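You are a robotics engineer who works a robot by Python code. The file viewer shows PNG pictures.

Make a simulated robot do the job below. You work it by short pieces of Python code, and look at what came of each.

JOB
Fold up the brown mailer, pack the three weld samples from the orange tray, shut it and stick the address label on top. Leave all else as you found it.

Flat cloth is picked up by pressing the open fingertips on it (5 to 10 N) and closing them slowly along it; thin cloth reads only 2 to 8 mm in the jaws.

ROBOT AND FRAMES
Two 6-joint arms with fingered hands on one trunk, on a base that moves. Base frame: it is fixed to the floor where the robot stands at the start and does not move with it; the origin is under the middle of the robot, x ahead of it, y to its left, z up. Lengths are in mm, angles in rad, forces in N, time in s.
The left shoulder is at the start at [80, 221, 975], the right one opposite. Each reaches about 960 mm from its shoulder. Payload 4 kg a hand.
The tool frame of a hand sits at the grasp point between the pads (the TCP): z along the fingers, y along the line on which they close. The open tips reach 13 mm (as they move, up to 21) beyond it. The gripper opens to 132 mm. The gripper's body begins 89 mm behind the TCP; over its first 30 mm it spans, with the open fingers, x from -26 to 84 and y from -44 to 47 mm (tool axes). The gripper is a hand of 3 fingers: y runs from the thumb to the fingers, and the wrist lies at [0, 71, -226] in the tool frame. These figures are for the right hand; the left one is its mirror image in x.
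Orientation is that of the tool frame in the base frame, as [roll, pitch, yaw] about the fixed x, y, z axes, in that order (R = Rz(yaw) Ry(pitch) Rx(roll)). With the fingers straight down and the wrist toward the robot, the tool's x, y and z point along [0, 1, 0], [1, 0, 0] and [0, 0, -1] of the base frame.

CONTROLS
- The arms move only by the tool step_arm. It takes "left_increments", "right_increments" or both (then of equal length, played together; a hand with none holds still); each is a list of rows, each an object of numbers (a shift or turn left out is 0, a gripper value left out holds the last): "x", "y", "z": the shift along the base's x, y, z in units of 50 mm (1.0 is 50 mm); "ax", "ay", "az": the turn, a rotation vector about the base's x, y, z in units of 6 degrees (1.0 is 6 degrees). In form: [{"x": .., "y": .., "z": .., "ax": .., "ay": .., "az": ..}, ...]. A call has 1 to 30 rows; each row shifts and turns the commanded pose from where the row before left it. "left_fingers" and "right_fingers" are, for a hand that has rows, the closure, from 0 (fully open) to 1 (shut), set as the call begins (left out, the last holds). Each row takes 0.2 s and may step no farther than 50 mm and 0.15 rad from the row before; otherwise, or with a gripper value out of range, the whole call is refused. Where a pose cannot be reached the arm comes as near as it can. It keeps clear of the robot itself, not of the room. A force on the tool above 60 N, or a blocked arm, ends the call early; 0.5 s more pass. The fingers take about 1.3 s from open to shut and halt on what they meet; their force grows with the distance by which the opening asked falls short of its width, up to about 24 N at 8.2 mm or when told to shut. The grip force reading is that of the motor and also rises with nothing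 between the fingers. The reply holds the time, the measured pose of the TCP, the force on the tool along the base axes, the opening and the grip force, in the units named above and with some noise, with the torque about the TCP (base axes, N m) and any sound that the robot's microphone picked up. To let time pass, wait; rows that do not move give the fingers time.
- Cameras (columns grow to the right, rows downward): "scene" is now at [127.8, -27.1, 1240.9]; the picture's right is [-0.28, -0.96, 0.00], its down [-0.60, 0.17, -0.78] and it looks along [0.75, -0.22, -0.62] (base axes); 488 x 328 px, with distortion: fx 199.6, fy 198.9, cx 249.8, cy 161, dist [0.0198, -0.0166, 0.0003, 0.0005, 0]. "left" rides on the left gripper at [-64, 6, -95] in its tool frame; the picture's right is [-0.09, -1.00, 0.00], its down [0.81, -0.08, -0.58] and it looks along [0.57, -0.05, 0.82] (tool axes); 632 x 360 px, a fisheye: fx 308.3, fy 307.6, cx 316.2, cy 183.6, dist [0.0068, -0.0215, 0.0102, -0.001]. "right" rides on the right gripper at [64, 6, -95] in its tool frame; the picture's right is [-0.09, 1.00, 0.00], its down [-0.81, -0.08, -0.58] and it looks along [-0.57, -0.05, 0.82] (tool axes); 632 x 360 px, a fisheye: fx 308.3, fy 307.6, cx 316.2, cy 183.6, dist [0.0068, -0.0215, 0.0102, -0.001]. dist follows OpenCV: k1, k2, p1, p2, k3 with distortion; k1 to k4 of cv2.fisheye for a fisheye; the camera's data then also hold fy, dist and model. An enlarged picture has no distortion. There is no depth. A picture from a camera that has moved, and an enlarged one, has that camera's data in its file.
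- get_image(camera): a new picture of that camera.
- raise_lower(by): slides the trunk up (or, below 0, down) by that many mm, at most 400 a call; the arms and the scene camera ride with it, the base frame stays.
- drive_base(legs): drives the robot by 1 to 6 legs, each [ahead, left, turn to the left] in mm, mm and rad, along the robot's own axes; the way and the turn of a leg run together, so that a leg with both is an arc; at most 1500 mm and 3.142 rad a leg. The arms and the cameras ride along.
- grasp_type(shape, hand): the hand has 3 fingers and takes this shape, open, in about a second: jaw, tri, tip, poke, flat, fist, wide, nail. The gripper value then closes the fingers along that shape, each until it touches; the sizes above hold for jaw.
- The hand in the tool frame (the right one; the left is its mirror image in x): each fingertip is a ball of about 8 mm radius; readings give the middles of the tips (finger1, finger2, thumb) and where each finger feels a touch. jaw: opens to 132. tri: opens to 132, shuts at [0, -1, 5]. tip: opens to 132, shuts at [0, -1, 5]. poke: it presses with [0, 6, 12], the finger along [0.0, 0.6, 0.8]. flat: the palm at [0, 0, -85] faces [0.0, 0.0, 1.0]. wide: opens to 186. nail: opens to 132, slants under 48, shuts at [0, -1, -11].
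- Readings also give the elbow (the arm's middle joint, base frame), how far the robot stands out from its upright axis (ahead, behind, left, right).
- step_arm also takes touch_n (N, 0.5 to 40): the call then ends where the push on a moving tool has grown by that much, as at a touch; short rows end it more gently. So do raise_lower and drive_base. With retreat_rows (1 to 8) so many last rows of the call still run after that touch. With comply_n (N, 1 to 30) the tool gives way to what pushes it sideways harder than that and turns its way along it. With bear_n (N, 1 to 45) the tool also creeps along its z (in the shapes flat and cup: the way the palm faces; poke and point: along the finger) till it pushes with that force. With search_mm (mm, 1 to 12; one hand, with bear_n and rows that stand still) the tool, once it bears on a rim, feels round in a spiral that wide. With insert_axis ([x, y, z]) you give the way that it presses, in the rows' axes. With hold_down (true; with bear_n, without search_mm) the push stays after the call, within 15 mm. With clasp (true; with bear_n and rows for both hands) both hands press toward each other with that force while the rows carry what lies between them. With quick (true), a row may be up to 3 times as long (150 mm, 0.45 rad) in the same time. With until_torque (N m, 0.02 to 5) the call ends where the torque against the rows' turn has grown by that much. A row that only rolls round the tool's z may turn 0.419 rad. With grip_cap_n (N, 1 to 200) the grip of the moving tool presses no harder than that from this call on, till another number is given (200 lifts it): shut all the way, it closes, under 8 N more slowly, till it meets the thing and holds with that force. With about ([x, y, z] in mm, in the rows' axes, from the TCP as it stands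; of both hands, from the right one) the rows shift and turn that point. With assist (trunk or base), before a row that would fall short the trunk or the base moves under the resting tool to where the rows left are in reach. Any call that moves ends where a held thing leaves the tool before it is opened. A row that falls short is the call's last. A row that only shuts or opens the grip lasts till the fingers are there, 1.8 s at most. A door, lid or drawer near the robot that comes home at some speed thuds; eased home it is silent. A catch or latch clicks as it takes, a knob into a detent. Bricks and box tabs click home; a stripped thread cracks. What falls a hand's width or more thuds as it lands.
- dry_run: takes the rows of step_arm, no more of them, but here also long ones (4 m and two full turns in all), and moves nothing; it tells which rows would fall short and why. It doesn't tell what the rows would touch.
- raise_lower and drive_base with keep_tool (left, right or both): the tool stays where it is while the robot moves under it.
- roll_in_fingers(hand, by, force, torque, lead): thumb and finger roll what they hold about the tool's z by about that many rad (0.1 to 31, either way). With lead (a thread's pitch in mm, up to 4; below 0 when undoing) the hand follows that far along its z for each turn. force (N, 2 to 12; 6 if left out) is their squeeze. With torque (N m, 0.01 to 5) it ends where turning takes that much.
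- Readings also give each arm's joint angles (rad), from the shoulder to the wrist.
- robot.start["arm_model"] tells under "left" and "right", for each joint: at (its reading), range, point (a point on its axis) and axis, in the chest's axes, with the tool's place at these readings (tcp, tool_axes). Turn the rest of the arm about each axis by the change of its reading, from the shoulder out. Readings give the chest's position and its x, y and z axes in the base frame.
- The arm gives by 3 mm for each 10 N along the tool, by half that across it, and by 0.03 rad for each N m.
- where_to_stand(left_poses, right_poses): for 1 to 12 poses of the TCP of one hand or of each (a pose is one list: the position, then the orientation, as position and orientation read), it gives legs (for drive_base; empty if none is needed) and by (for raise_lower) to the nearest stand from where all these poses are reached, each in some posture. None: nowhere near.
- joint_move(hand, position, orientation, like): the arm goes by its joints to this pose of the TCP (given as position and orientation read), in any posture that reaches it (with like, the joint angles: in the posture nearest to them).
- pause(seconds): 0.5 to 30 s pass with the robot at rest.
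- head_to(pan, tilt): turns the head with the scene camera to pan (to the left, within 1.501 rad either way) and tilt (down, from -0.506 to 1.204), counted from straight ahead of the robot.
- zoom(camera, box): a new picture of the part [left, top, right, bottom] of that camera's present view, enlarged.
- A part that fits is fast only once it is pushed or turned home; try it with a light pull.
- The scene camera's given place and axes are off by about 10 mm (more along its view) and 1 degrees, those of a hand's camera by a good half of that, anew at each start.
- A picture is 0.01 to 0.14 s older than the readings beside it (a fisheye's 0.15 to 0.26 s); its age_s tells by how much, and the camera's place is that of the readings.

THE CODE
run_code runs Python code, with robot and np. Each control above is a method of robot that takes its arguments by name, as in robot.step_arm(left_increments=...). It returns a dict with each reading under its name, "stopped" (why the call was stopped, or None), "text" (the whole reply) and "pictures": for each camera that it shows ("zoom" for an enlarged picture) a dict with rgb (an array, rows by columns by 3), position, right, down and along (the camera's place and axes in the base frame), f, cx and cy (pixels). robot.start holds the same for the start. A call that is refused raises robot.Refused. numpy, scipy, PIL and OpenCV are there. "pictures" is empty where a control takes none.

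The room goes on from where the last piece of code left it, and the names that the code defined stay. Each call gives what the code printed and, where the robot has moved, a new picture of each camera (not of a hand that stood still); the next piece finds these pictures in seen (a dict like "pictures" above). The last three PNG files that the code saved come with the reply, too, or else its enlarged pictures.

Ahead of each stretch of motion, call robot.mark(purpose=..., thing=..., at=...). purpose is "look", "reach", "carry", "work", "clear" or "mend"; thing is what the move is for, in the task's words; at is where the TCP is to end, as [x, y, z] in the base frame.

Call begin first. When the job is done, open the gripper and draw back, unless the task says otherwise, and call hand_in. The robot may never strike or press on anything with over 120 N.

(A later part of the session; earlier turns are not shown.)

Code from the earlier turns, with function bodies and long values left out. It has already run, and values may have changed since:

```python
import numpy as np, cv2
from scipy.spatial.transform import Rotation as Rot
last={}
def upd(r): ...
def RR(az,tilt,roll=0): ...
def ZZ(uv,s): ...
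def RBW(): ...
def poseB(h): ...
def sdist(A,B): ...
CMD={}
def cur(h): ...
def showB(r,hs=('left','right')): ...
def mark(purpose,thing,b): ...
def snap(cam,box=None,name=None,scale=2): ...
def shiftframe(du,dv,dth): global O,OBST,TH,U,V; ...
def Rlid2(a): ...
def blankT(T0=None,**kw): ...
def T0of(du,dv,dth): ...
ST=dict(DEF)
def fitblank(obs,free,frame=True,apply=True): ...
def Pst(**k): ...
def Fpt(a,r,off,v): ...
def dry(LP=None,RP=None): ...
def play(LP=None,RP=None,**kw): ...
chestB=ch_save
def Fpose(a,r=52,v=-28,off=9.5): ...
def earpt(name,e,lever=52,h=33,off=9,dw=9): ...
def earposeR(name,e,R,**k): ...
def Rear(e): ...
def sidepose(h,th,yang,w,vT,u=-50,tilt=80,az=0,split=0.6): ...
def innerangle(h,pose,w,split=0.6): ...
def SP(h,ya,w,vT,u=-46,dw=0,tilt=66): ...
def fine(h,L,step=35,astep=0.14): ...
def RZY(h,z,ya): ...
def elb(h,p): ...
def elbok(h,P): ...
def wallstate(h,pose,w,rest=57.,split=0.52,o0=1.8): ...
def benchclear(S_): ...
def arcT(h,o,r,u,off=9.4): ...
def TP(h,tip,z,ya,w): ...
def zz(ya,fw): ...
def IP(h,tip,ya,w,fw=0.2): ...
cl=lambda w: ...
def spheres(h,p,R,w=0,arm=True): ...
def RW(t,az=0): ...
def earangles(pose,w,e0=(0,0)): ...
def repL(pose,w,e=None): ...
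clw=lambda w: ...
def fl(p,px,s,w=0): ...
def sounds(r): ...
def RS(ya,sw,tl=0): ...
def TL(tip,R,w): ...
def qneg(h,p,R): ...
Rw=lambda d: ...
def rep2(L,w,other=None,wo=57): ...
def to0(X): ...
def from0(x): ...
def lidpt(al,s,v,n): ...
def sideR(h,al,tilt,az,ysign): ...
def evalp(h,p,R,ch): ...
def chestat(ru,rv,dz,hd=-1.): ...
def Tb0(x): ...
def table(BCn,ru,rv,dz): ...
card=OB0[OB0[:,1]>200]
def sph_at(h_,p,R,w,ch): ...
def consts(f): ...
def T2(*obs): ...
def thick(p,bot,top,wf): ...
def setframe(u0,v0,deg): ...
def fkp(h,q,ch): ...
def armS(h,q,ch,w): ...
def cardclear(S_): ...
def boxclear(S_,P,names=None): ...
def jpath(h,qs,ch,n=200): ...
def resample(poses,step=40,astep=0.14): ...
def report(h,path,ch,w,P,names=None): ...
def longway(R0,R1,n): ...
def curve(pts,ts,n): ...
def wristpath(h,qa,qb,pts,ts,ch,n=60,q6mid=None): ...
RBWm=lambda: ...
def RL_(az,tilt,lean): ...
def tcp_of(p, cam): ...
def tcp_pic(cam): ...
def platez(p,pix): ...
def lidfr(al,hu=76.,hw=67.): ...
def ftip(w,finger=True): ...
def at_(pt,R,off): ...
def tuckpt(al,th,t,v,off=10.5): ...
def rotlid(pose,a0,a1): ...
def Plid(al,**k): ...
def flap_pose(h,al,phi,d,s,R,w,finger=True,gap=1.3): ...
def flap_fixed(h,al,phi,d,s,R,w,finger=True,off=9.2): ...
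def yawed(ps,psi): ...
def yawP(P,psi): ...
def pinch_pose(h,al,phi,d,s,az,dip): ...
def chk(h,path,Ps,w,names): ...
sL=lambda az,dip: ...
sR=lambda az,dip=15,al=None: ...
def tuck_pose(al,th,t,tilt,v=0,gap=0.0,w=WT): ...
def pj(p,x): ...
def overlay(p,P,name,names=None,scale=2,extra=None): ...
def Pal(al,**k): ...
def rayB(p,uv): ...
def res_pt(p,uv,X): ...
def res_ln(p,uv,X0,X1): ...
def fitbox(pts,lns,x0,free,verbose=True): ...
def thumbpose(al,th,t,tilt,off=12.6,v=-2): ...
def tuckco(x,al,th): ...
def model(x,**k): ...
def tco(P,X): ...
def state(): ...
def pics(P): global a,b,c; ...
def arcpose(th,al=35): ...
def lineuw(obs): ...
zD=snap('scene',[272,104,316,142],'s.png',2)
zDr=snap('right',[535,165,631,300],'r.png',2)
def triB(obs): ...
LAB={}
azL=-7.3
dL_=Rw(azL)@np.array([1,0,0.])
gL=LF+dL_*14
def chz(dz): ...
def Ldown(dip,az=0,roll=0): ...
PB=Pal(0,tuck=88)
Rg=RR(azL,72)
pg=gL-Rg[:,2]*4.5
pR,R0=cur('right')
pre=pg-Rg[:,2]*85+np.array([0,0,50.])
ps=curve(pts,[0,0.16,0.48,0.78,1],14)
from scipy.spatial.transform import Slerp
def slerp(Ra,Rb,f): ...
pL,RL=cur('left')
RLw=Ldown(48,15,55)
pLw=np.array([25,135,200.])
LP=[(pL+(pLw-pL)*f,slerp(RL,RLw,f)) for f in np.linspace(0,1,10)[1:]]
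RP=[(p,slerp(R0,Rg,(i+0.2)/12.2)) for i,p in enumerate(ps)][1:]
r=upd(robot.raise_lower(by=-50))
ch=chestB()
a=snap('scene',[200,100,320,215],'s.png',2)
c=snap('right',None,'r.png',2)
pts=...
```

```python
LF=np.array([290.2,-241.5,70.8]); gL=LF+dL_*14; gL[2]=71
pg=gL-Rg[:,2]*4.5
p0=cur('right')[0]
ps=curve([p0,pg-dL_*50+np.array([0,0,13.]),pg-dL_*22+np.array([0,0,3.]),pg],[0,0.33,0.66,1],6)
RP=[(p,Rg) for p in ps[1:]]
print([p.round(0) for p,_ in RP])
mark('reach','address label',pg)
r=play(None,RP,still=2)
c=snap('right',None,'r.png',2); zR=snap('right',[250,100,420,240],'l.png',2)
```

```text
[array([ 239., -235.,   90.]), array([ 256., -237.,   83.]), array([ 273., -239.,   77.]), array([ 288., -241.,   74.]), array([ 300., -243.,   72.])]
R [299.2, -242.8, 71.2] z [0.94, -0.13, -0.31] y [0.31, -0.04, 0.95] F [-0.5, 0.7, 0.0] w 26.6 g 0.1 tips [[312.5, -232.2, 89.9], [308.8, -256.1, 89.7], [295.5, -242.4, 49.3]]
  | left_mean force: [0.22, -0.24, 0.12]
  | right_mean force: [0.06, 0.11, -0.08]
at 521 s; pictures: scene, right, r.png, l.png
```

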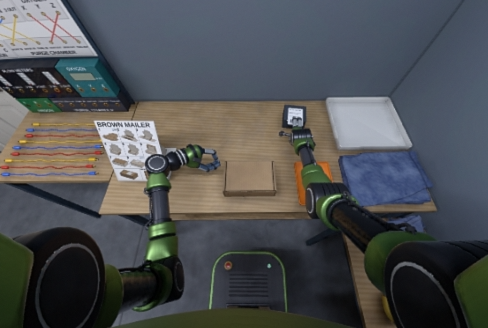

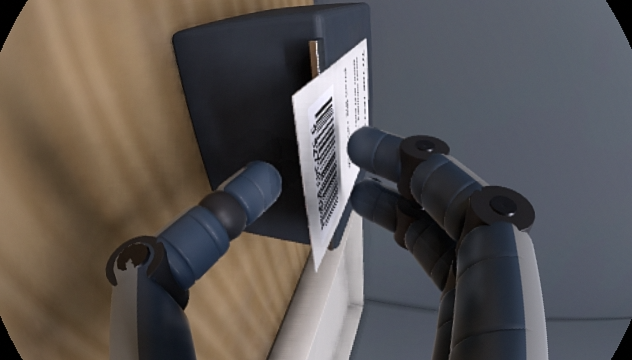

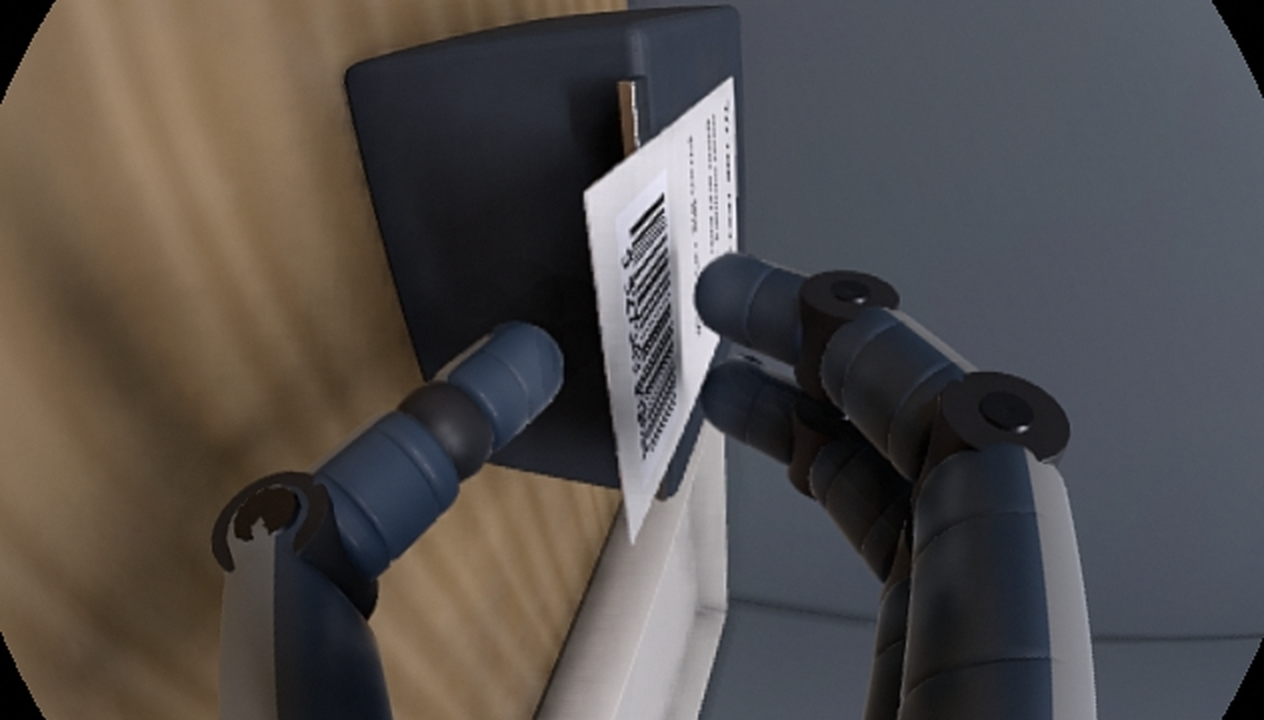

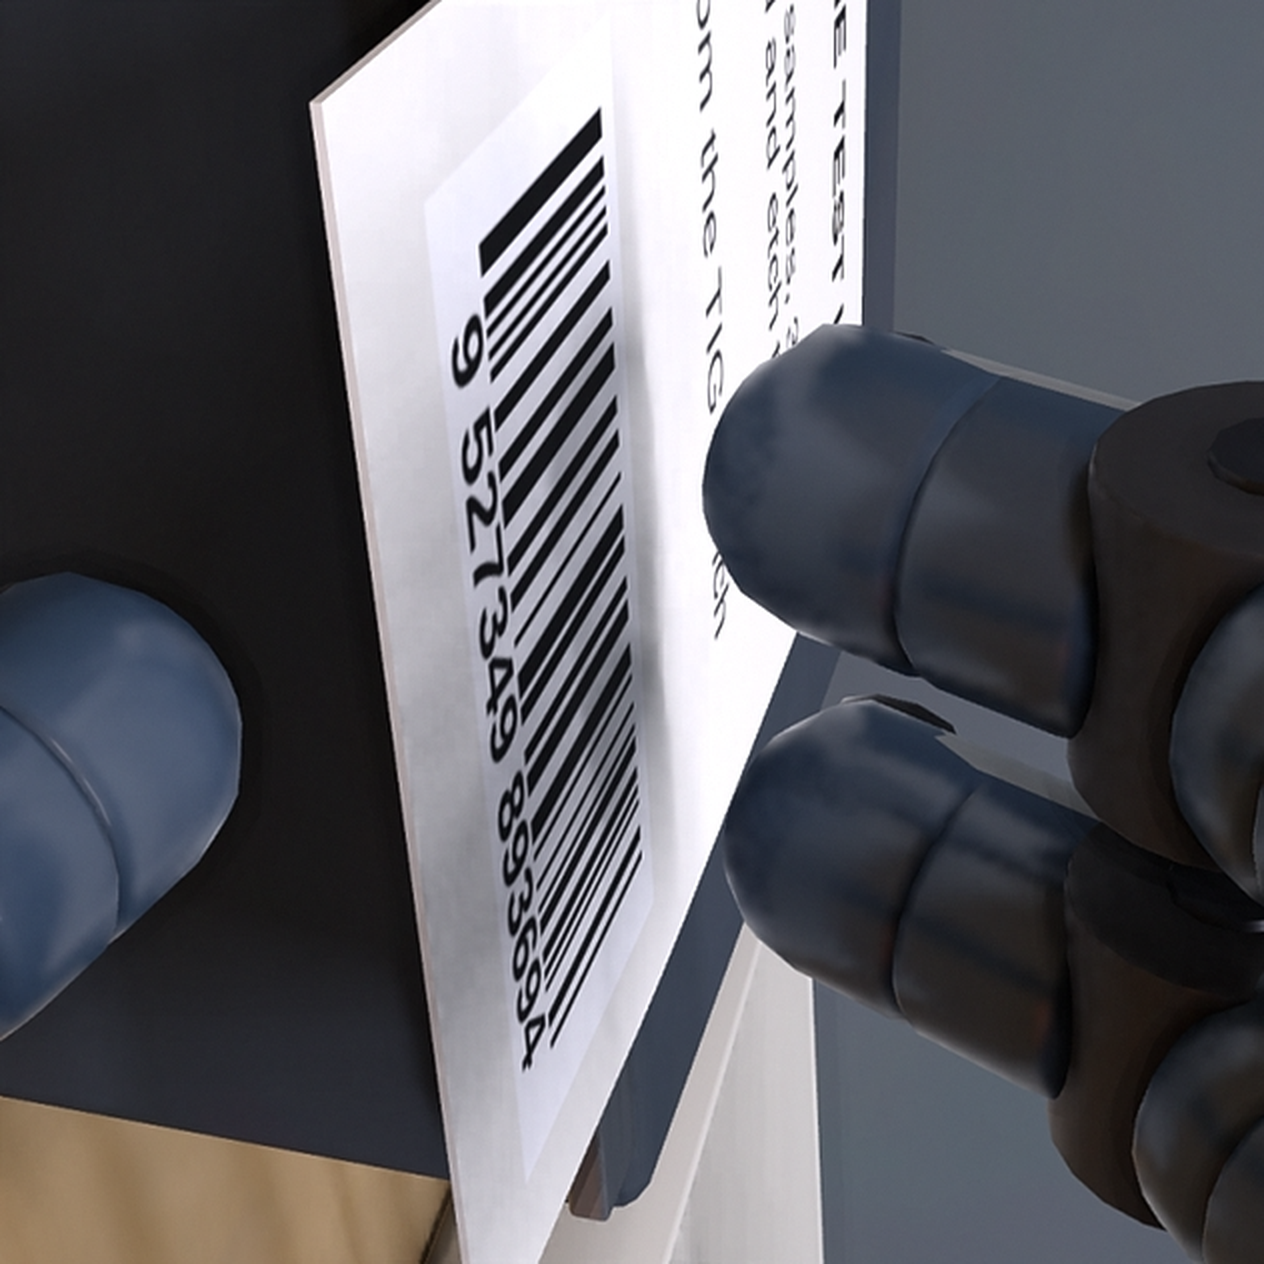

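```python
p,R=cur('right')
mark('reach','address label',p)
r=play(None,[(p+np.array([0,0,0.8]),R)],rf=1.0,grip_cap_n=10,still=4)
state()
c=snap('right',None,'r.png',2); zD=snap('scene',[272,98,320,140],'s.png',2)
```

```text
R [300.2, -244.2, 73.8] z [0.94, -0.13, -0.31] y [0.31, -0.04, 0.95] F [2.1, -0.6, 1.8] w 0.0 g 10.3 tips [[308.8, -233.2, 78.0], [304.1, -257.0, 78.7], [300.4, -243.7, 65.3]]
  | left_mean force: [-0.29, 0.01, -0.28]
  | right_mean force: [1.24, -0.2, 1.68]
  | right_touch: [[12.1, 1.0, 7.2], [-11.5, 1.3, 6.6], [-0.2, -1.8, 1.0]]
left [ 26.3 134.8 149.8] [[-12.1, 3.4, 4.7], [12.1, 4.9, 3.7], [0.9, -3.0, 3.6]] [[-9.9, 11.9, 5.4], [13.2, 18.0, 5.6], [-1.2, 4.7, 2.9]] [-0.01, -0.02, 0.0]
right [ 300.2 -244.2   73.8] [[12.0, 6.2, 5.4], [-12.2, 6.3, 3.8], [0.6, -8.1, 2.8]] [[12.1, 1.0, 7.2], [-11.5, 1.3, 6.6], [-0.2, -1.8, 1.0]] [0.0, -0.07, 0.0]
at 527 s; pictures: scene, right, r.png, s.png
```

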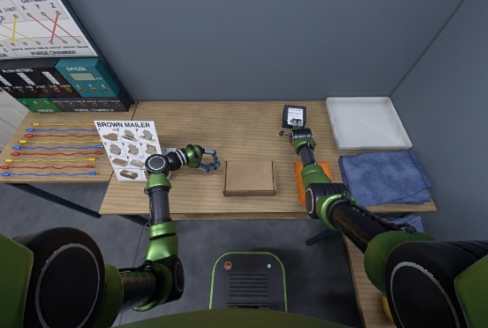

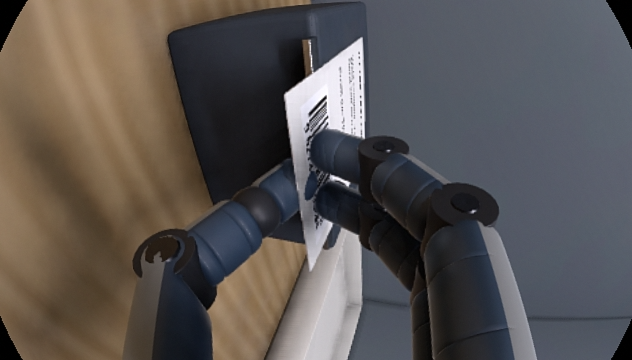

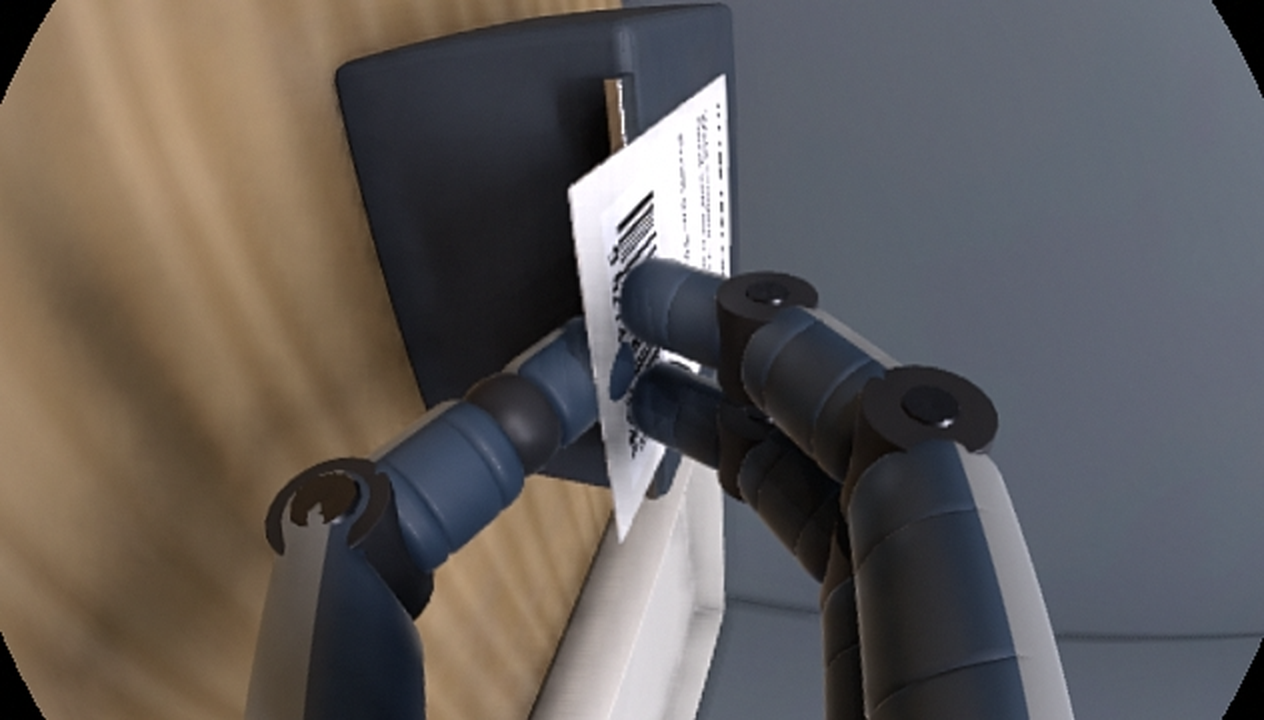

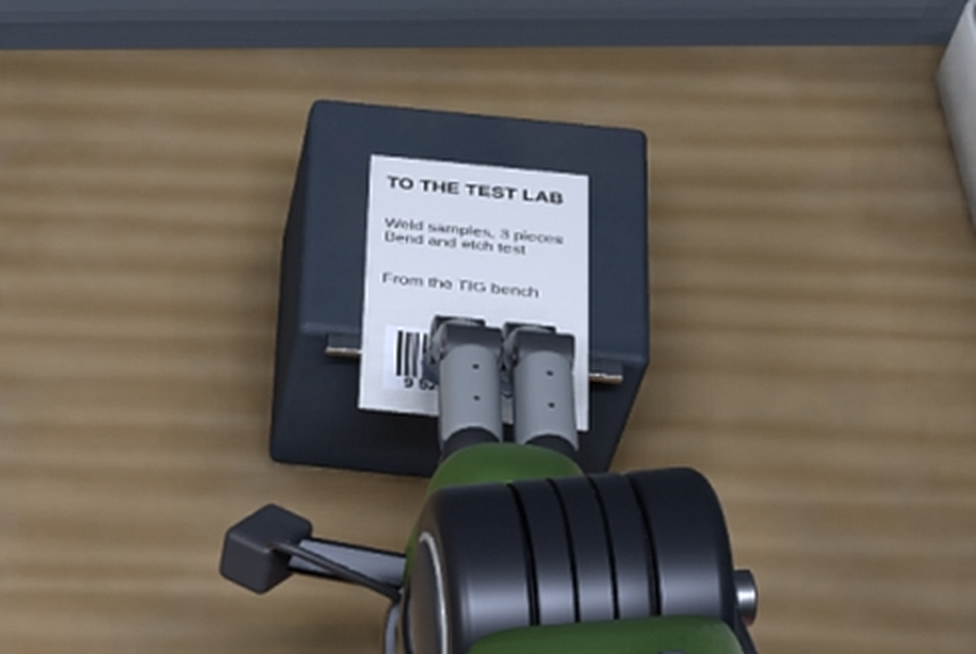

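```python
p,R=cur('right')
RP=[(p-dL_*d+np.array([0,0,h]),R) for d,h in ((1,4),(3,9),(7,15),(13,22),(21,30),(30,38))]
mark('carry','address label',RP[-1][0])
r=play(None,RP,touch_n=9,still=2)
print(r['stopped']); state()
c=snap('right',None,'r.png',2); zD=snap('scene',[272,98,320,140],'s.png',2)
```

```text
R [269.0, -239.8, 109.8] z [0.94, -0.12, -0.31] y [0.31, -0.04, 0.95] F [-0.2, 0.1, 0.5] w 0.0 g 10.0 tips [[277.6, -228.8, 114.0], [273.0, -252.6, 114.6], [269.4, -239.1, 102.6]]
  | left_mean force: [-0.27, -0.06, -0.35]
  | right_mean force: [-0.37, 0.14, 0.05]
  | right_touch: [[11.9, 0.1, 4.1], [-11.4, 0.0, 4.5], [0.3, -1.4, 4.6]]
None
left [ 26.1 134.8 149.9] [[-12.1, 3.4, 4.7], [12.1, 4.9, 3.7], [0.9, -3.0, 3.6]] [[-9.9, 11.9, 5.4], [13.2, 18.0, 5.6], [-1.2, 4.7, 2.9]] [0.02, -0.03, 0.02]
right [ 269.  -239.8  109.8] [[12.0, 6.2, 5.4], [-12.2, 6.3, 3.8], [0.7, -6.8, 2.5]] [[11.9, 0.1, 4.1], [-11.4, 0.0, 4.5], [0.3, -1.4, 4.6]] [0.01, 0.01, 0.03]
at 532 s; pictures: scene, right, r.png, s.png
```

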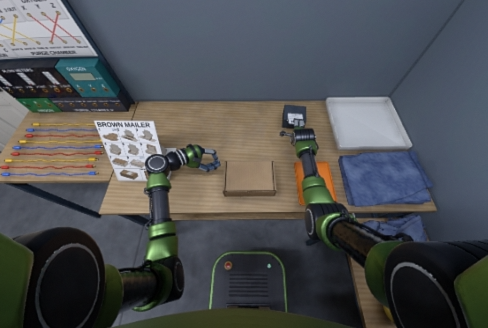

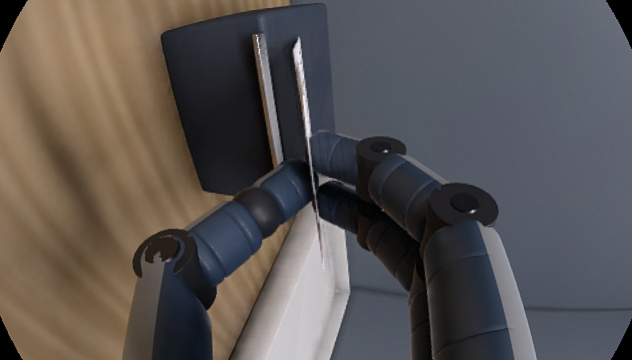

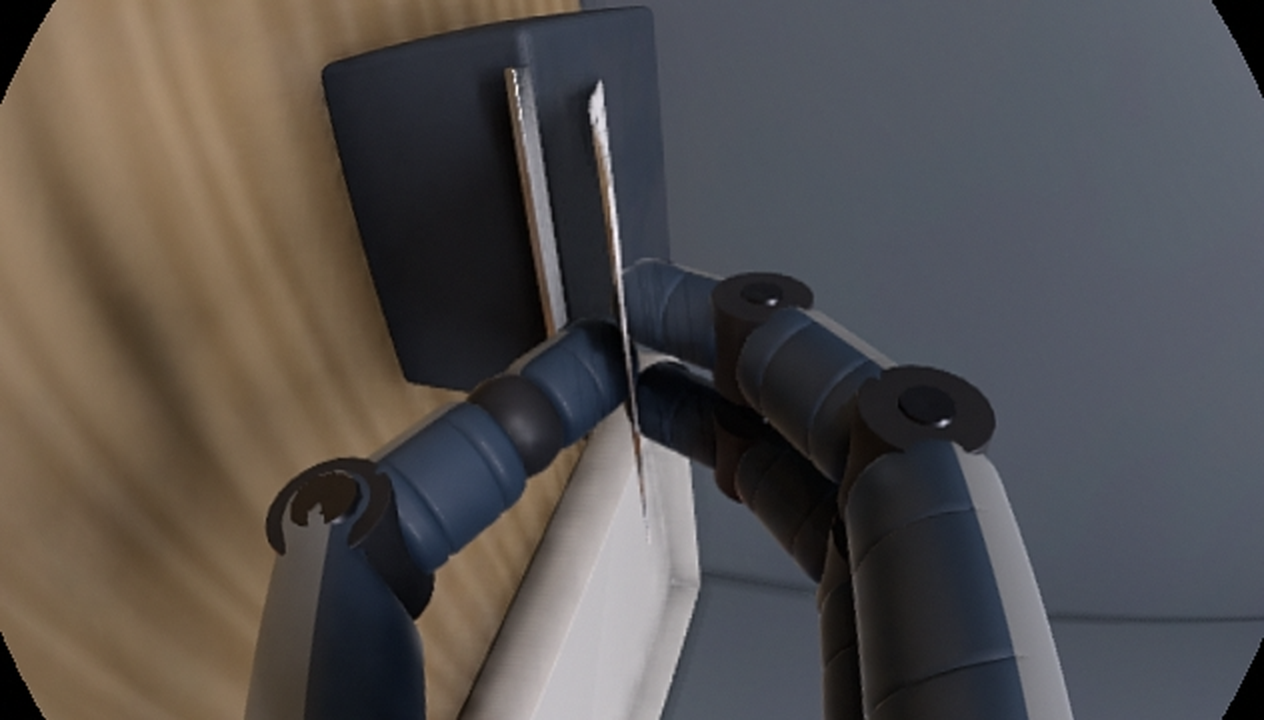

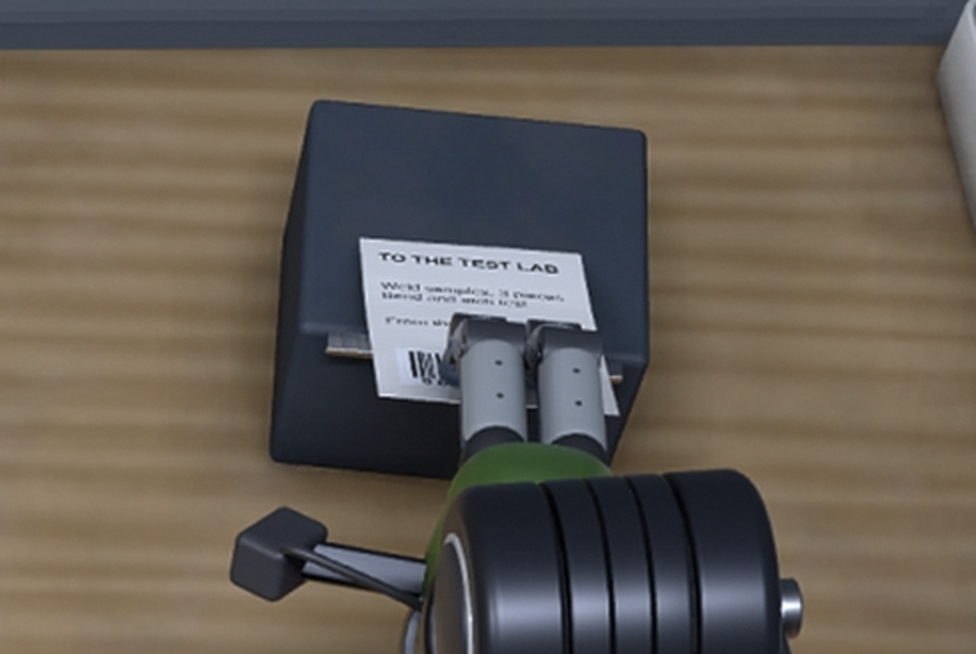

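```python
zR=snap('right',[250,20,360,130],'r.png',2)
b=snap('left',None,None,2); u_=pj(b,[320,-245,90]); print(u_)
zL=snap('left',[int(u_[0]-35),int(u_[1]-35),int(u_[0]+35),int(u_[1]+35)],'l.png',2)
p,R=poseB('right')
for n,u1,u2 in (('FL',(379,396),(590,105)),('FR',(618,415),(649,542)),('BL',(360,238),(600,82))):
    X,e=triB([(zD,u1),(c,u2)]); print(n,X.round(1),e,((X-p)@R).round(1))
```

```text
[513.75266914  84.83783675]
FL [ 266.6 -195.   112.5] [6.7, 6.7] [44.1 -0.  -8.7]
FR [ 254.5 -276.   115.2] [0.6, 0.6] [-37.8   2.  -10.8]
BL [ 367.2 -212.8   73.4] [0.4, 0.4] [ 39.6  -5.1 100.4]
at 536 s; pictures: r.png, l.png
```

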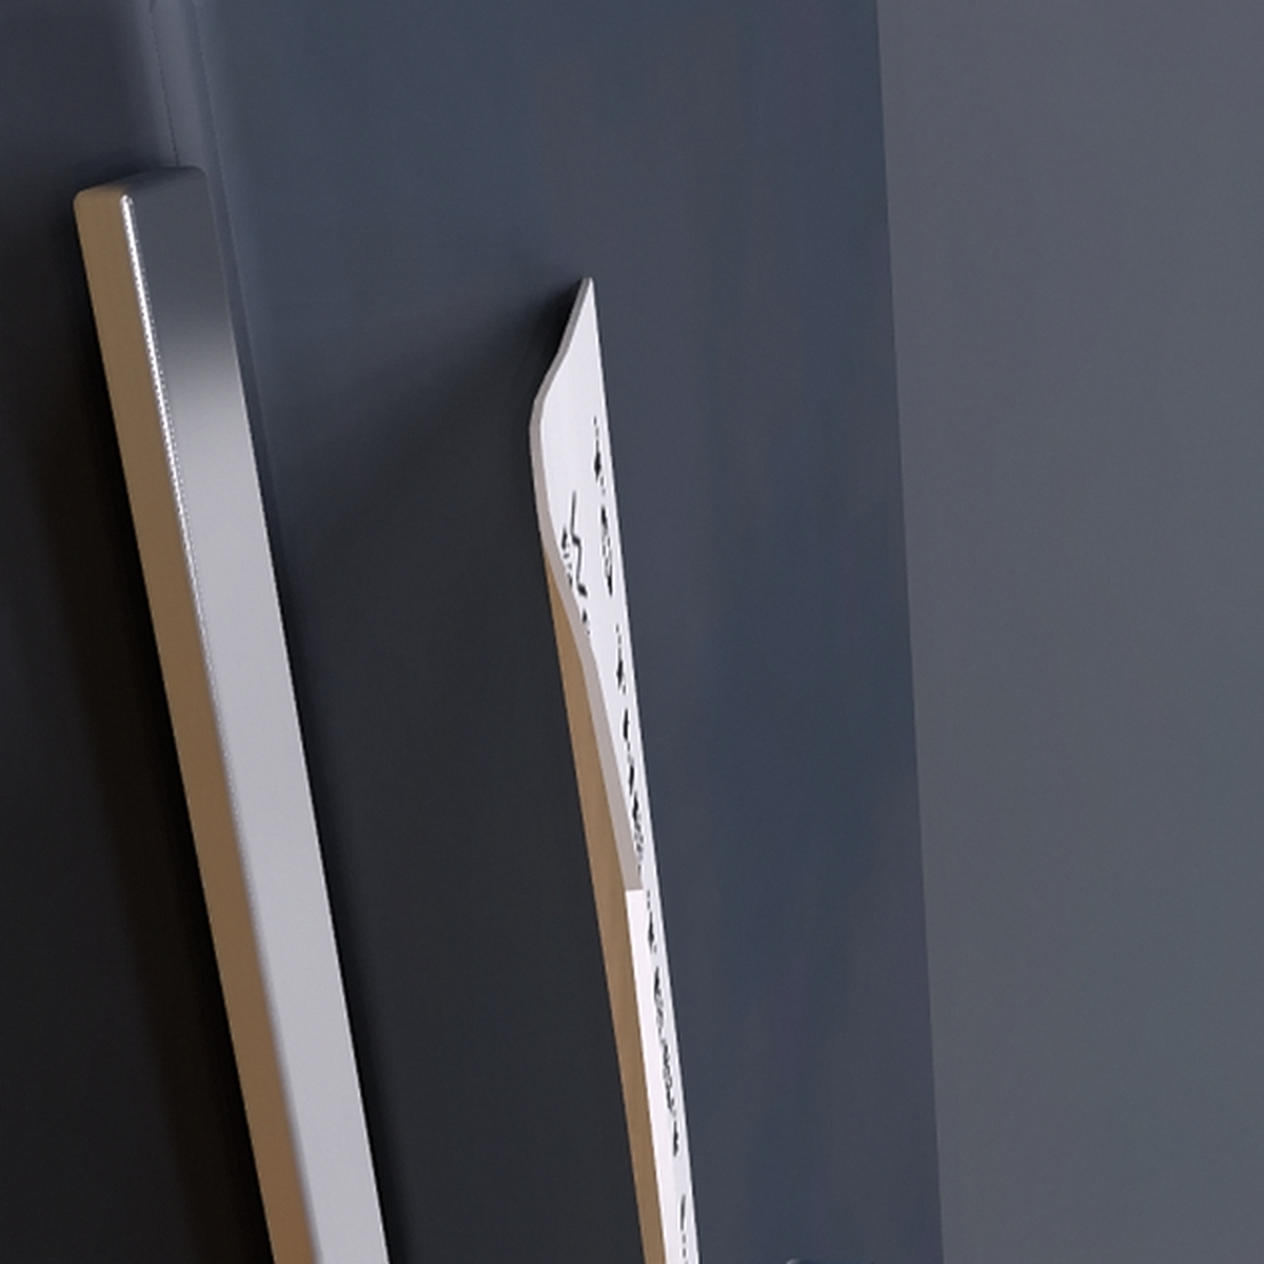

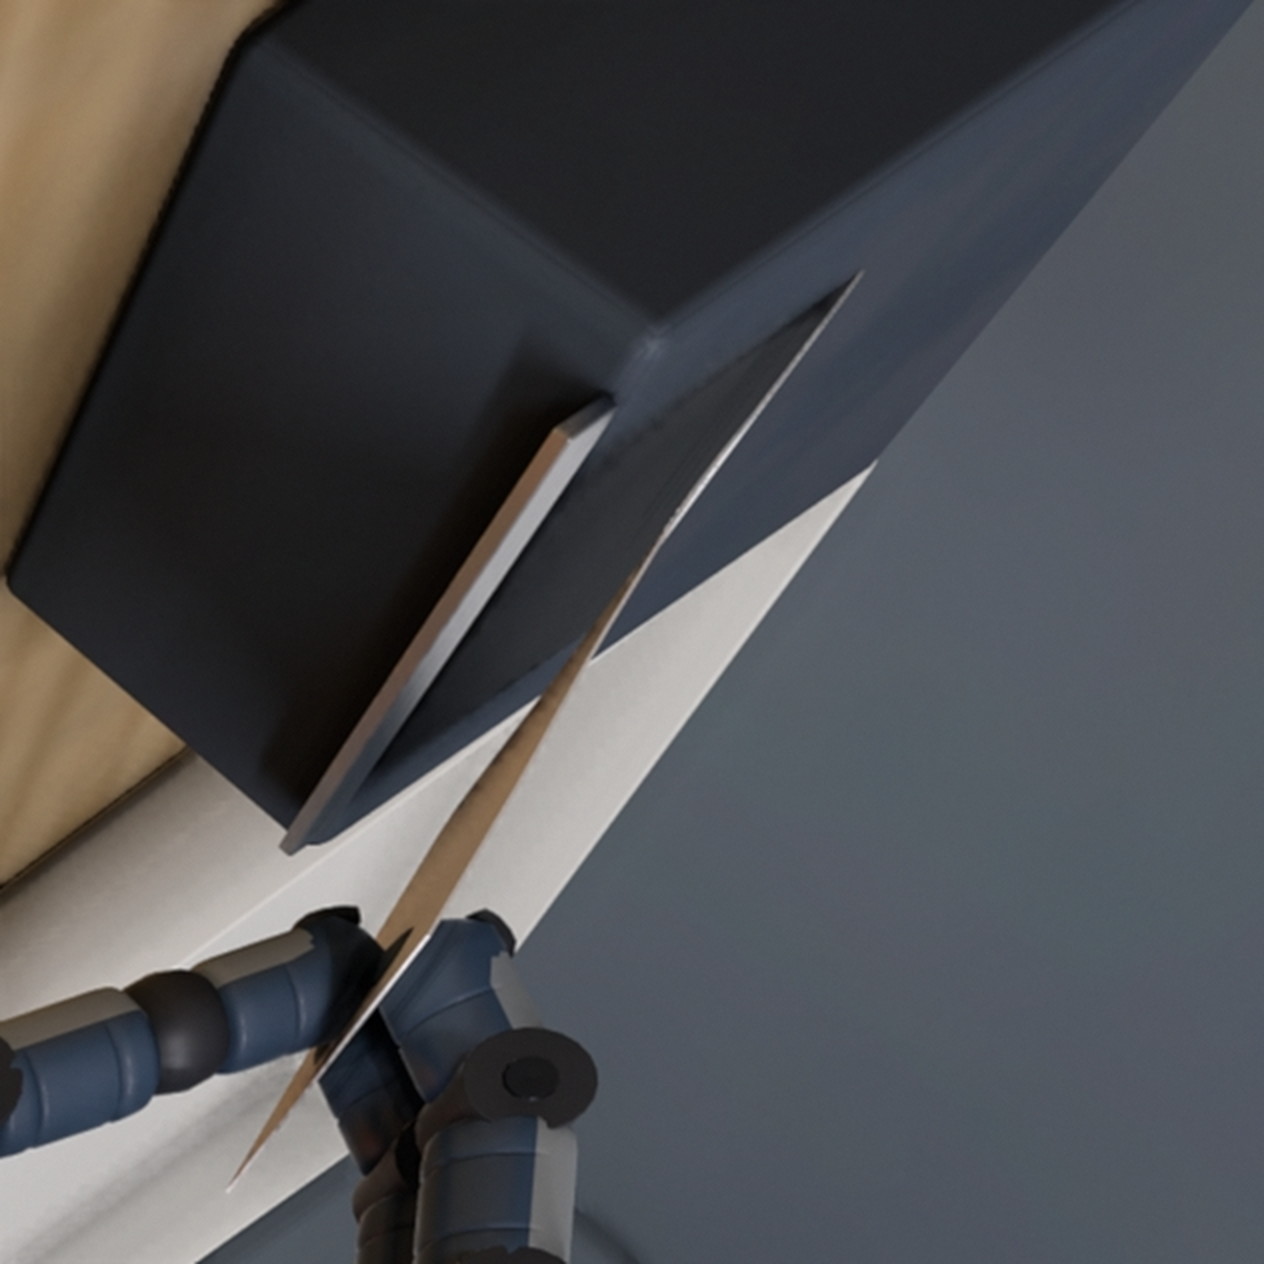

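```python
shiftframe(1.5,-2.5,0); cardB=Tb0(card); ch=chestB()
p,R=cur('right'); Rp=RR(0,76)
pend=np.array([-30,-20,178.])
ps=curve([p,p+np.array([-30,8,34.]),np.array([130,-160,182.]),np.array([20,-55,186.]),pend],[0,0.17,0.5,0.82,1],14)
RP=[(q_,slerp(R,Rp,i/12)) for i,q_ in enumerate(ps)][1:]
report('right',RP[::3]+[RP[-1]],ch,0,PB,['lid'])
SL=armS('left',np.array(last['left_joint angles']),ch,0); m,q=evalp('right',pend,Rp,ch); print('arm-arm',sdist(SL,armS('right',q,ch,0)))
mark('carry','address label',pend)
r=play(None,RP,still=3)
state()
b=snap('left',None,'l.png',2); c=snap('right',None,'r.png',2); a=snap('scene',[200,135,300,215],'s.png',2)
```

```text
0 [ 257. -234.  128.] z [ 0.95 -0.11 -0.3 ] m 1.03 [-0.02  0.28  1.25 -0.07 -0.98  0.14] lid 123.1 card 525 low 97
1 [ 198. -208.  165.] z [ 0.95 -0.08 -0.29] m 0.89 [-0.06  0.1   1.59 -0.08 -1.11  0.15] lid 119.3 card 498 low 133
2 [ 117. -149.  183.] z [ 0.96 -0.05 -0.27] m 0.71 [-0.23 -0.1   1.85 -0.16 -1.18  0.28] lid 92.6 card 451 low 150
3 [ 36. -69. 186.] z [ 0.97 -0.02 -0.25] m 0.59 [-0.54 -0.24  1.98 -0.33 -1.22  0.58] lid 85.4 card 398 low 152
4 [-30. -20. 178.] z [ 0.97  0.   -0.24] m 0.56 [-0.82 -0.31  2.01 -0.46 -1.26  0.84] lid 77.6 card 383 low 143
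5 [-30. -20. 178.] z [ 0.97  0.   -0.24] m 0.56 [-0.82 -0.31  2.01 -0.46 -1.26  0.84] lid 77.6 card 383 low 143
arm-arm 129.6201860060256
R [-30.5, -22.7, 177.7] z [0.97, -0.0, -0.25] y [0.25, -0.0, 0.97] F [0.8, -0.5, -0.4] w 0.0 g 10.1 tips [[-24.4, -11.1, 182.0], [-24.9, -35.3, 181.4], [-27.9, -23.2, 169.2]]
  | left_mean force: [0.2, -0.15, 0.09]
  | right_mean force: [-0.27, 0.16, -0.19]
  | right_touch: [[12.2, -1.1, 4.4], [-12.1, -0.5, 3.5], [0.1, -2.8, 3.5]]
left [ 25.2 137.5 149.7] [[-12.1, 3.4, 4.7], [12.1, 4.9, 3.7], [0.9, -3.0, 3.6]] [[-9.9, 11.9, 5.4], [13.2, 18.0, 5.6], [-1.2, 4.7, 2.9]] [-0.01, -0.02, 0.0]
right [-30.5 -22.7 177.7] [[11.6, 5.6, 4.8], [-12.6, 5.0, 4.5], [-0.5, -7.6, 4.6]] [[12.2, -1.1, 4.4], [-12.1, -0.5, 3.5], [0.1, -2.8, 3.5]] [-0.01, 0.01, 0.02]
at 544 s; pictures: scene, right, l.png, r.png, s.png
```

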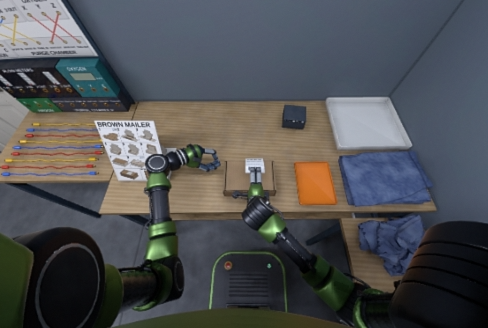

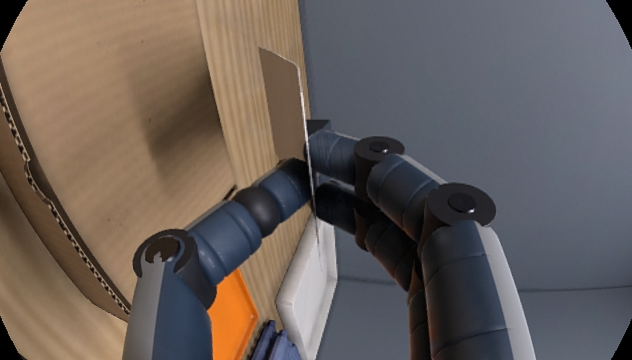

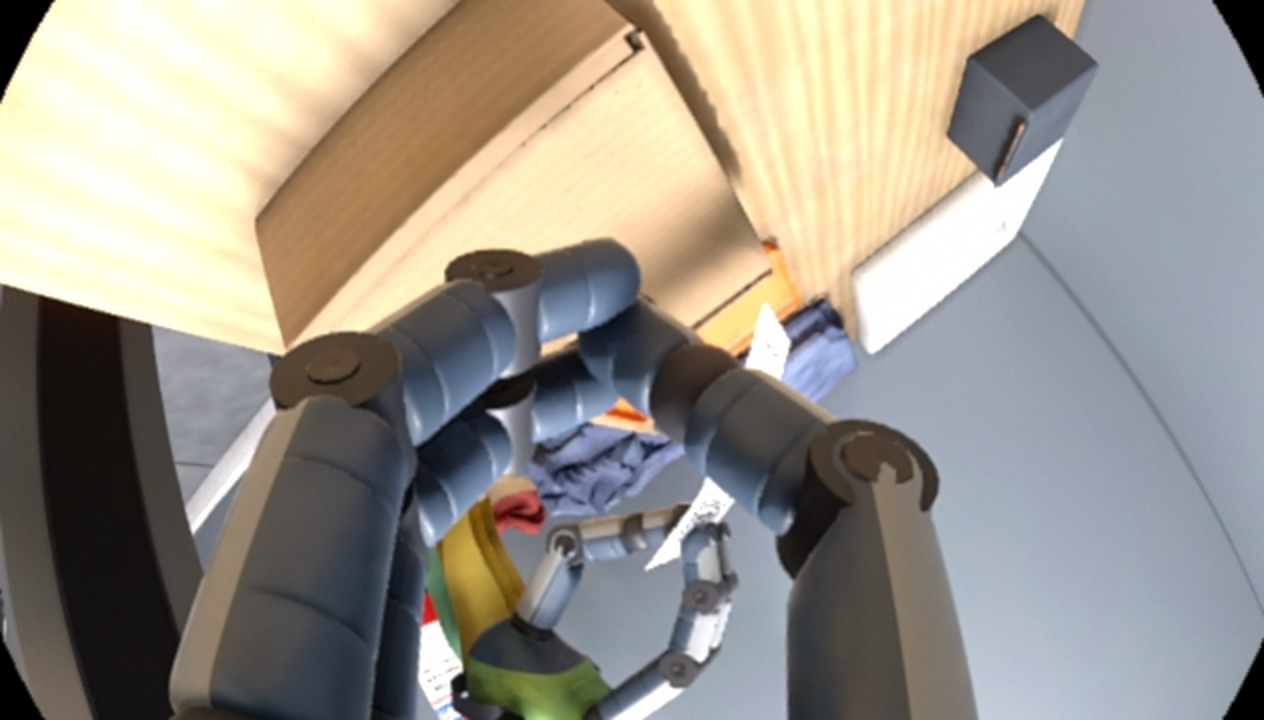

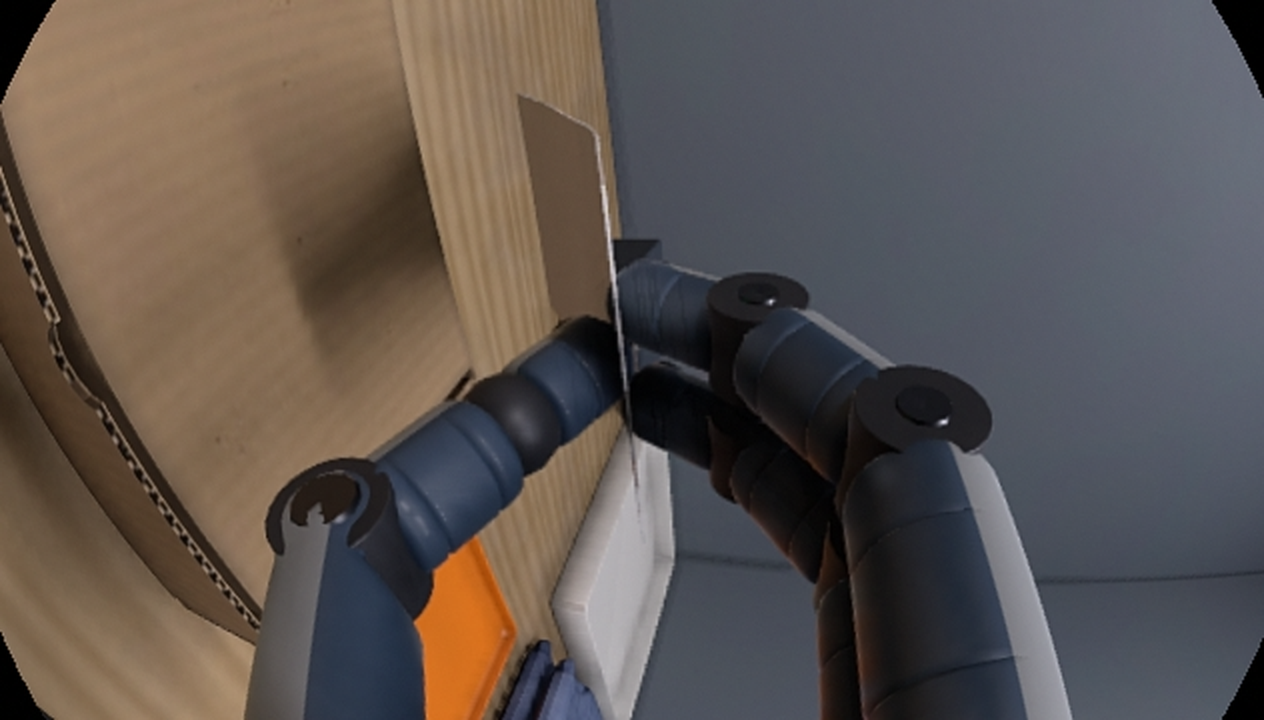

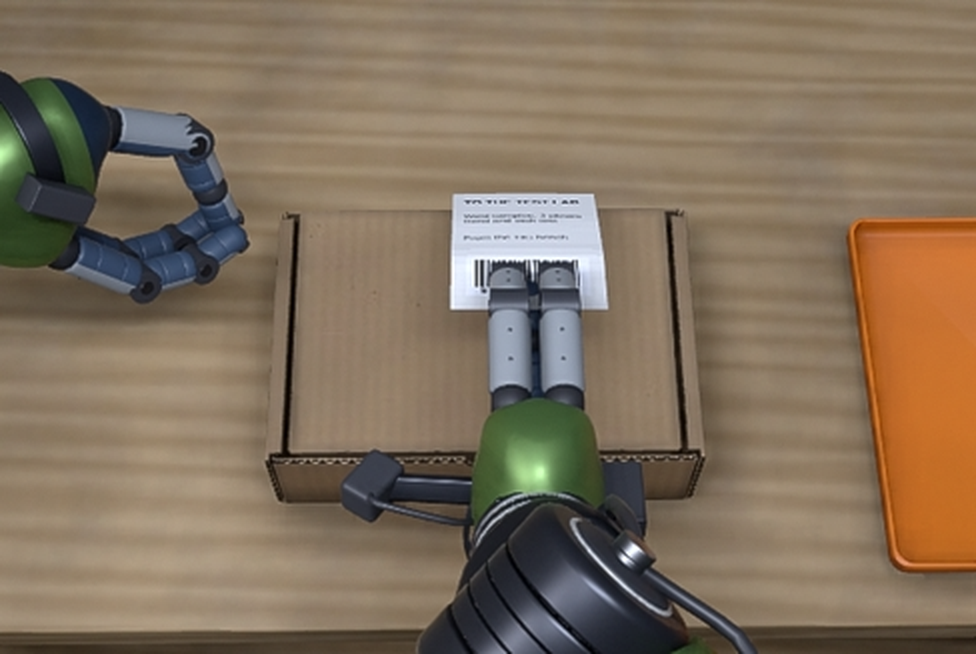

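```python
p,R=poseB('right'); print(p.round(1),cur('right')[0].round(1),last['clock'])
for n,obs in (('BL',[(a,(453,194)),(c,(517,95)),(b,(766,303))]),('BR',[(a,(594,194)),(b,(791,343))]),('FL',[(a,(451,309)),(b,(646,570))]),('FR',[(a,(608,309)),(c,(642,540))])):
    X,e=triB(obs); print(n,X.round(1),e,((X-p)@R).round(1))
pts=[(a,(274,458),'F',2),(a,(699,454),'F',1),(a,(299,212),'lid',3),(a,(665,210),'lid',0),(a,(290,452),'lid',2),(a,(682,449),'lid',1),(b,(640,50),'lid',3),(b,(770,268),'lid',0)]
x0=fitbox(pts,[],[0,0,0,89,0,90,90,0,0],[0,1,2])
for n,obs in (('lid BL',[(a,(299,212)),(b,(641,50))]),('lid BR',[(a,(665,210)),(b,(770,268)),(c,(468,369))]),('notchL',[(a,(470,457)),(c,(55,322))])):
    X,e=triB(obs); print(n,X.round(1),e)
```

```text
[-30.5 -22.7 177.7] [-30. -20. 178.] 540.4
BL [ 54.9  16.5 122.7] [0.2, 0.8, 0.7] [ 39.2 -32.1  96.3]
BR [ 54.7 -60.  123. ] [0.3, 0.3] [-37.3 -31.8  96.2]
FL [-42.9  16.8 181.1] [0.3, 0.3] [ 39.4   0.1 -12.9]
FR [-42.  -59.1 179.2] [0.3, 0.3] [-36.5  -1.3 -11.4]
[-1.4 -0.1  0.1 89.   0.  90.  90.   0.   0. ] [2.1, 2.4, 2.8, 1.7, 1.0, 1.6, 1.9, 1.9]
lid BL [ 73.9 106.7  68.2] [1.2, 1.2]
lid BR [  74.3 -105.4   66.6] [1.3, 0.9, 1.6]
notchL [-71.6   8.8  53.7] [1.6, 1.6]
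at 544 s; pictures: none, as the robot has not moved
```

```python
PB=Pal(-0.5,tuck=88)
for n in ('lid',): PB[n]=PB[n]+np.array([0,0,0.])
v0=-19.0
p0,R0=cur('right')
lay=[(np.array([-29,v0,160.]),RR(0,76)),(np.array([-27.5,v0,142.]),RR(0,76)),(np.array([-26.5,v0,129.]),RR(0,76)),(np.array([-26.5,v0,122.]),RR(0,76)),
     (np.array([-29.5,v0,116.]),RR(0,74)),(np.array([-32.5,v0,110.]),RR(0,71)),(np.array([-35,v0,104.]),RR(0,67.5)),(np.array([-37,v0,98.]),RR(0,64))]
report('right',lay[3:],ch,0,PB,['lid','F'])
report('right',lay[-1:],ch,12,PB,['lid','F'])
F1=np.array([-12.1,3.9,4.6])
for dip,az,roll in ((58,10,60),(60,5,70),(55,15,55)):
    RLp=Ldown(dip,az,roll)
    tipsT=np.array([[-12.1,3.9,4.6],[12.1,4.9,3.7],[0.9,-3,3.6]])@RLp.T; print(dip,az,roll,tipsT.round(1).tolist())
    path=[at_([u_,-21,75.],RLp,F1) for u_ in (48,0,-50)]
    report('left',path,ch,0,PB,['lid','bL'])
    m,q=evalp('left',*path[0],ch); m2,q2=evalp('right',*lay[-1],ch); print('arm-arm',sdist(armS('left',q,ch,0),armS('right',q2,ch,0)))
```

```text
0 [-26. -19. 122.] z [ 0.97  0.   -0.24] m 0.73 [-0.81 -0.29  1.83 -0.48 -1.12  0.91] F 21.1 card 366 low 87
1 [-30. -19. 116.] z [ 0.96  0.   -0.28] m 0.73 [-0.8  -0.29  1.83 -0.45 -1.14  0.89] F 17.4 card 366 low 83
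2 [-32. -19. 110.] z [ 0.95  0.   -0.33] m 0.73 [-0.79 -0.28  1.84 -0.4  -1.18  0.86] F 15.3 card 366 low 80
3 [-35. -19. 104.] z [ 0.92  0.   -0.38] m 0.72 [-0.78 -0.27  1.85 -0.35 -1.24  0.82] F 14.4 card 366 low 77
4 [-37. -19.  98.] z [ 0.9   0.   -0.44] m 0.72 [-0.76 -0.26  1.85 -0.29 -1.29  0.78] F 11.9 card 366 low 74
0 [-37. -19.  98.] z [ 0.9   0.   -0.44] m 0.72 [-0.76 -0.26  1.85 -0.29 -1.29  0.78] F 7.9 card 366 low 70
58 10 60 [[7.4, 7.0, -8.9], [-12.1, -5.7, -2.2], [1.5, -4.3, -1.4]]
0 [ 41. -28.  84.] z [ 0.09 -0.52 -0.85] m 0.85 [-0.22  0.05  1.49  1.11 -0.85  2.15] lid 2.6 card 226 low 69
1 [ -7. -28.  84.] z [ 0.09 -0.52 -0.85] m 0.81 [-0.26 -0.08  1.63  1.08 -0.83  2.19] lid 3.0 card 249 low 69
2 [-57. -28.  84.] z [ 0.09 -0.52 -0.85] m 0.79 [-0.3  -0.2   1.75  1.07 -0.79  2.21] lid 3.4 card 276 low 69
arm-arm 26.639870304698
60 5 70 [[9.6, 5.3, -7.9], [-12.9, -2.6, -3.4], [0.6, -4.5, -1.6]]
0 [ 38. -26.  83.] z [ 0.04 -0.5  -0.87] m 0.95 [-0.2   0.11  1.43  1.16 -1.06  1.93] lid 2.6 card 211 low 69
1 [-10. -26.  83.] z [ 0.04 -0.5  -0.87] m 0.97 [-0.22 -0.02  1.58  1.15 -1.04  1.97] lid 3.0 card 232 low 69
2 [-60. -26.  83.] z [ 0.04 -0.5  -0.87] m 0.86 [-0.26 -0.15  1.71  1.14 -1.01  1.99] lid 3.4 card 259 low 69
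arm-arm 32.26019414674648
55 15 55 [[5.9, 7.5, -9.6], [-11.1, -7.7, -1.4], [2.1, -4.1, -1.2]]
0 [ 42. -28.  85.] z [ 0.15 -0.55 -0.82] m 0.73 [-0.24  0.    1.52  1.09 -0.7   2.28] lid 2.6 card 235 low 69
1 [ -6. -28.  85.] z [ 0.15 -0.55 -0.82] m 0.69 [-0.28 -0.12  1.65  1.07 -0.67  2.31] lid 3.0 card 259 low 69
2 [-56. -28.  85.] z [ 0.15 -0.55 -0.82] m 0.66 [-0.33 -0.24  1.77  1.05 -0.62  2.34] lid 3.4 card 288 low 69
arm-arm 21.984657759726595
at 544 s; pictures: none, as the robot has not moved
```

```python
RLp=Ldown(60,5,70); pL,RL=cur('left')
pPre=at_([47,-21,104.],RLp,F1)[0]
lay[-1]=(np.array([-37.3,v0,97.]),RR(0,64))
ps=curve([pL,np.array([32,70,150.]),np.array([37,-2,135.]),pPre],[0,0.42,0.76,1],9)
LP=[(q_,slerp(RL,RLp,i/7)) for i,q_ in enumerate(ps)][1:]
print([q_.round(0) for q_,_ in LP])
mark('carry','address label',lay[-1][0])
r=play(LP,lay,still=2)
state()
b=snap('left',None,'l.png',2); c=snap('right',None,'r.png',2); a=snap('scene',[215,145,290,205],'s.png',2)
```

```text
[array([ 27., 120., 150.]), array([ 29., 100., 150.]), array([ 31.,  78., 150.]), array([ 33.,  53., 149.]), array([ 36.,  24., 143.]), array([ 37.,  -1., 136.]), array([ 37., -16., 126.]), array([ 37., -26., 112.])]
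L [37.5, -25.9, 112.7] z [0.04, -0.49, -0.87] y [-0.41, 0.78, -0.47] F [-0.1, 0.5, 0.0] w 0.0 g 11.5 tips [[47.4, -21.0, 105.0], [24.6, -28.4, 109.3], [38.1, -30.4, 111.1]]
R [-37.5, -19.3, 96.2] z [0.9, -0.0, -0.44] y [0.44, -0.01, 0.9] F [0.2, -1.0, -0.8] w 0.0 g 10.2 tips [[-30.6, -7.8, 99.2], [-31.2, -32.0, 98.6], [-36.7, -19.8, 87.4]]
  | left_mean force: [-0.12, -0.03, -0.25]
  | right_mean force: [-0.12, -0.24, -0.37]
  | right_touch: [[11.9, -2.0, 4.4], [-11.9, -0.8, 4.2], [-0.4, -1.4, 3.9]]
left [ 37.5 -25.9 112.7] [[-12.1, 3.4, 4.7], [12.1, 4.9, 3.7], [0.9, -3.0, 3.6]] [[-9.9, 11.9, 5.4], [13.2, 18.0, 5.6], [-1.2, 4.7, 2.9]] [-0.01, 0.01, 0.0]
right [-37.5 -19.3  96.2] [[11.6, 5.6, 4.8], [-12.6, 5.0, 4.5], [-0.5, -7.6, 4.6]] [[11.9, -2.0, 4.4], [-11.9, -0.8, 4.2], [-0.4, -1.4, 3.9]] [-0.01, -0.02, -0.01]
at 550 s; pictures: scene, right, left, l.png, r.png, s.png
```

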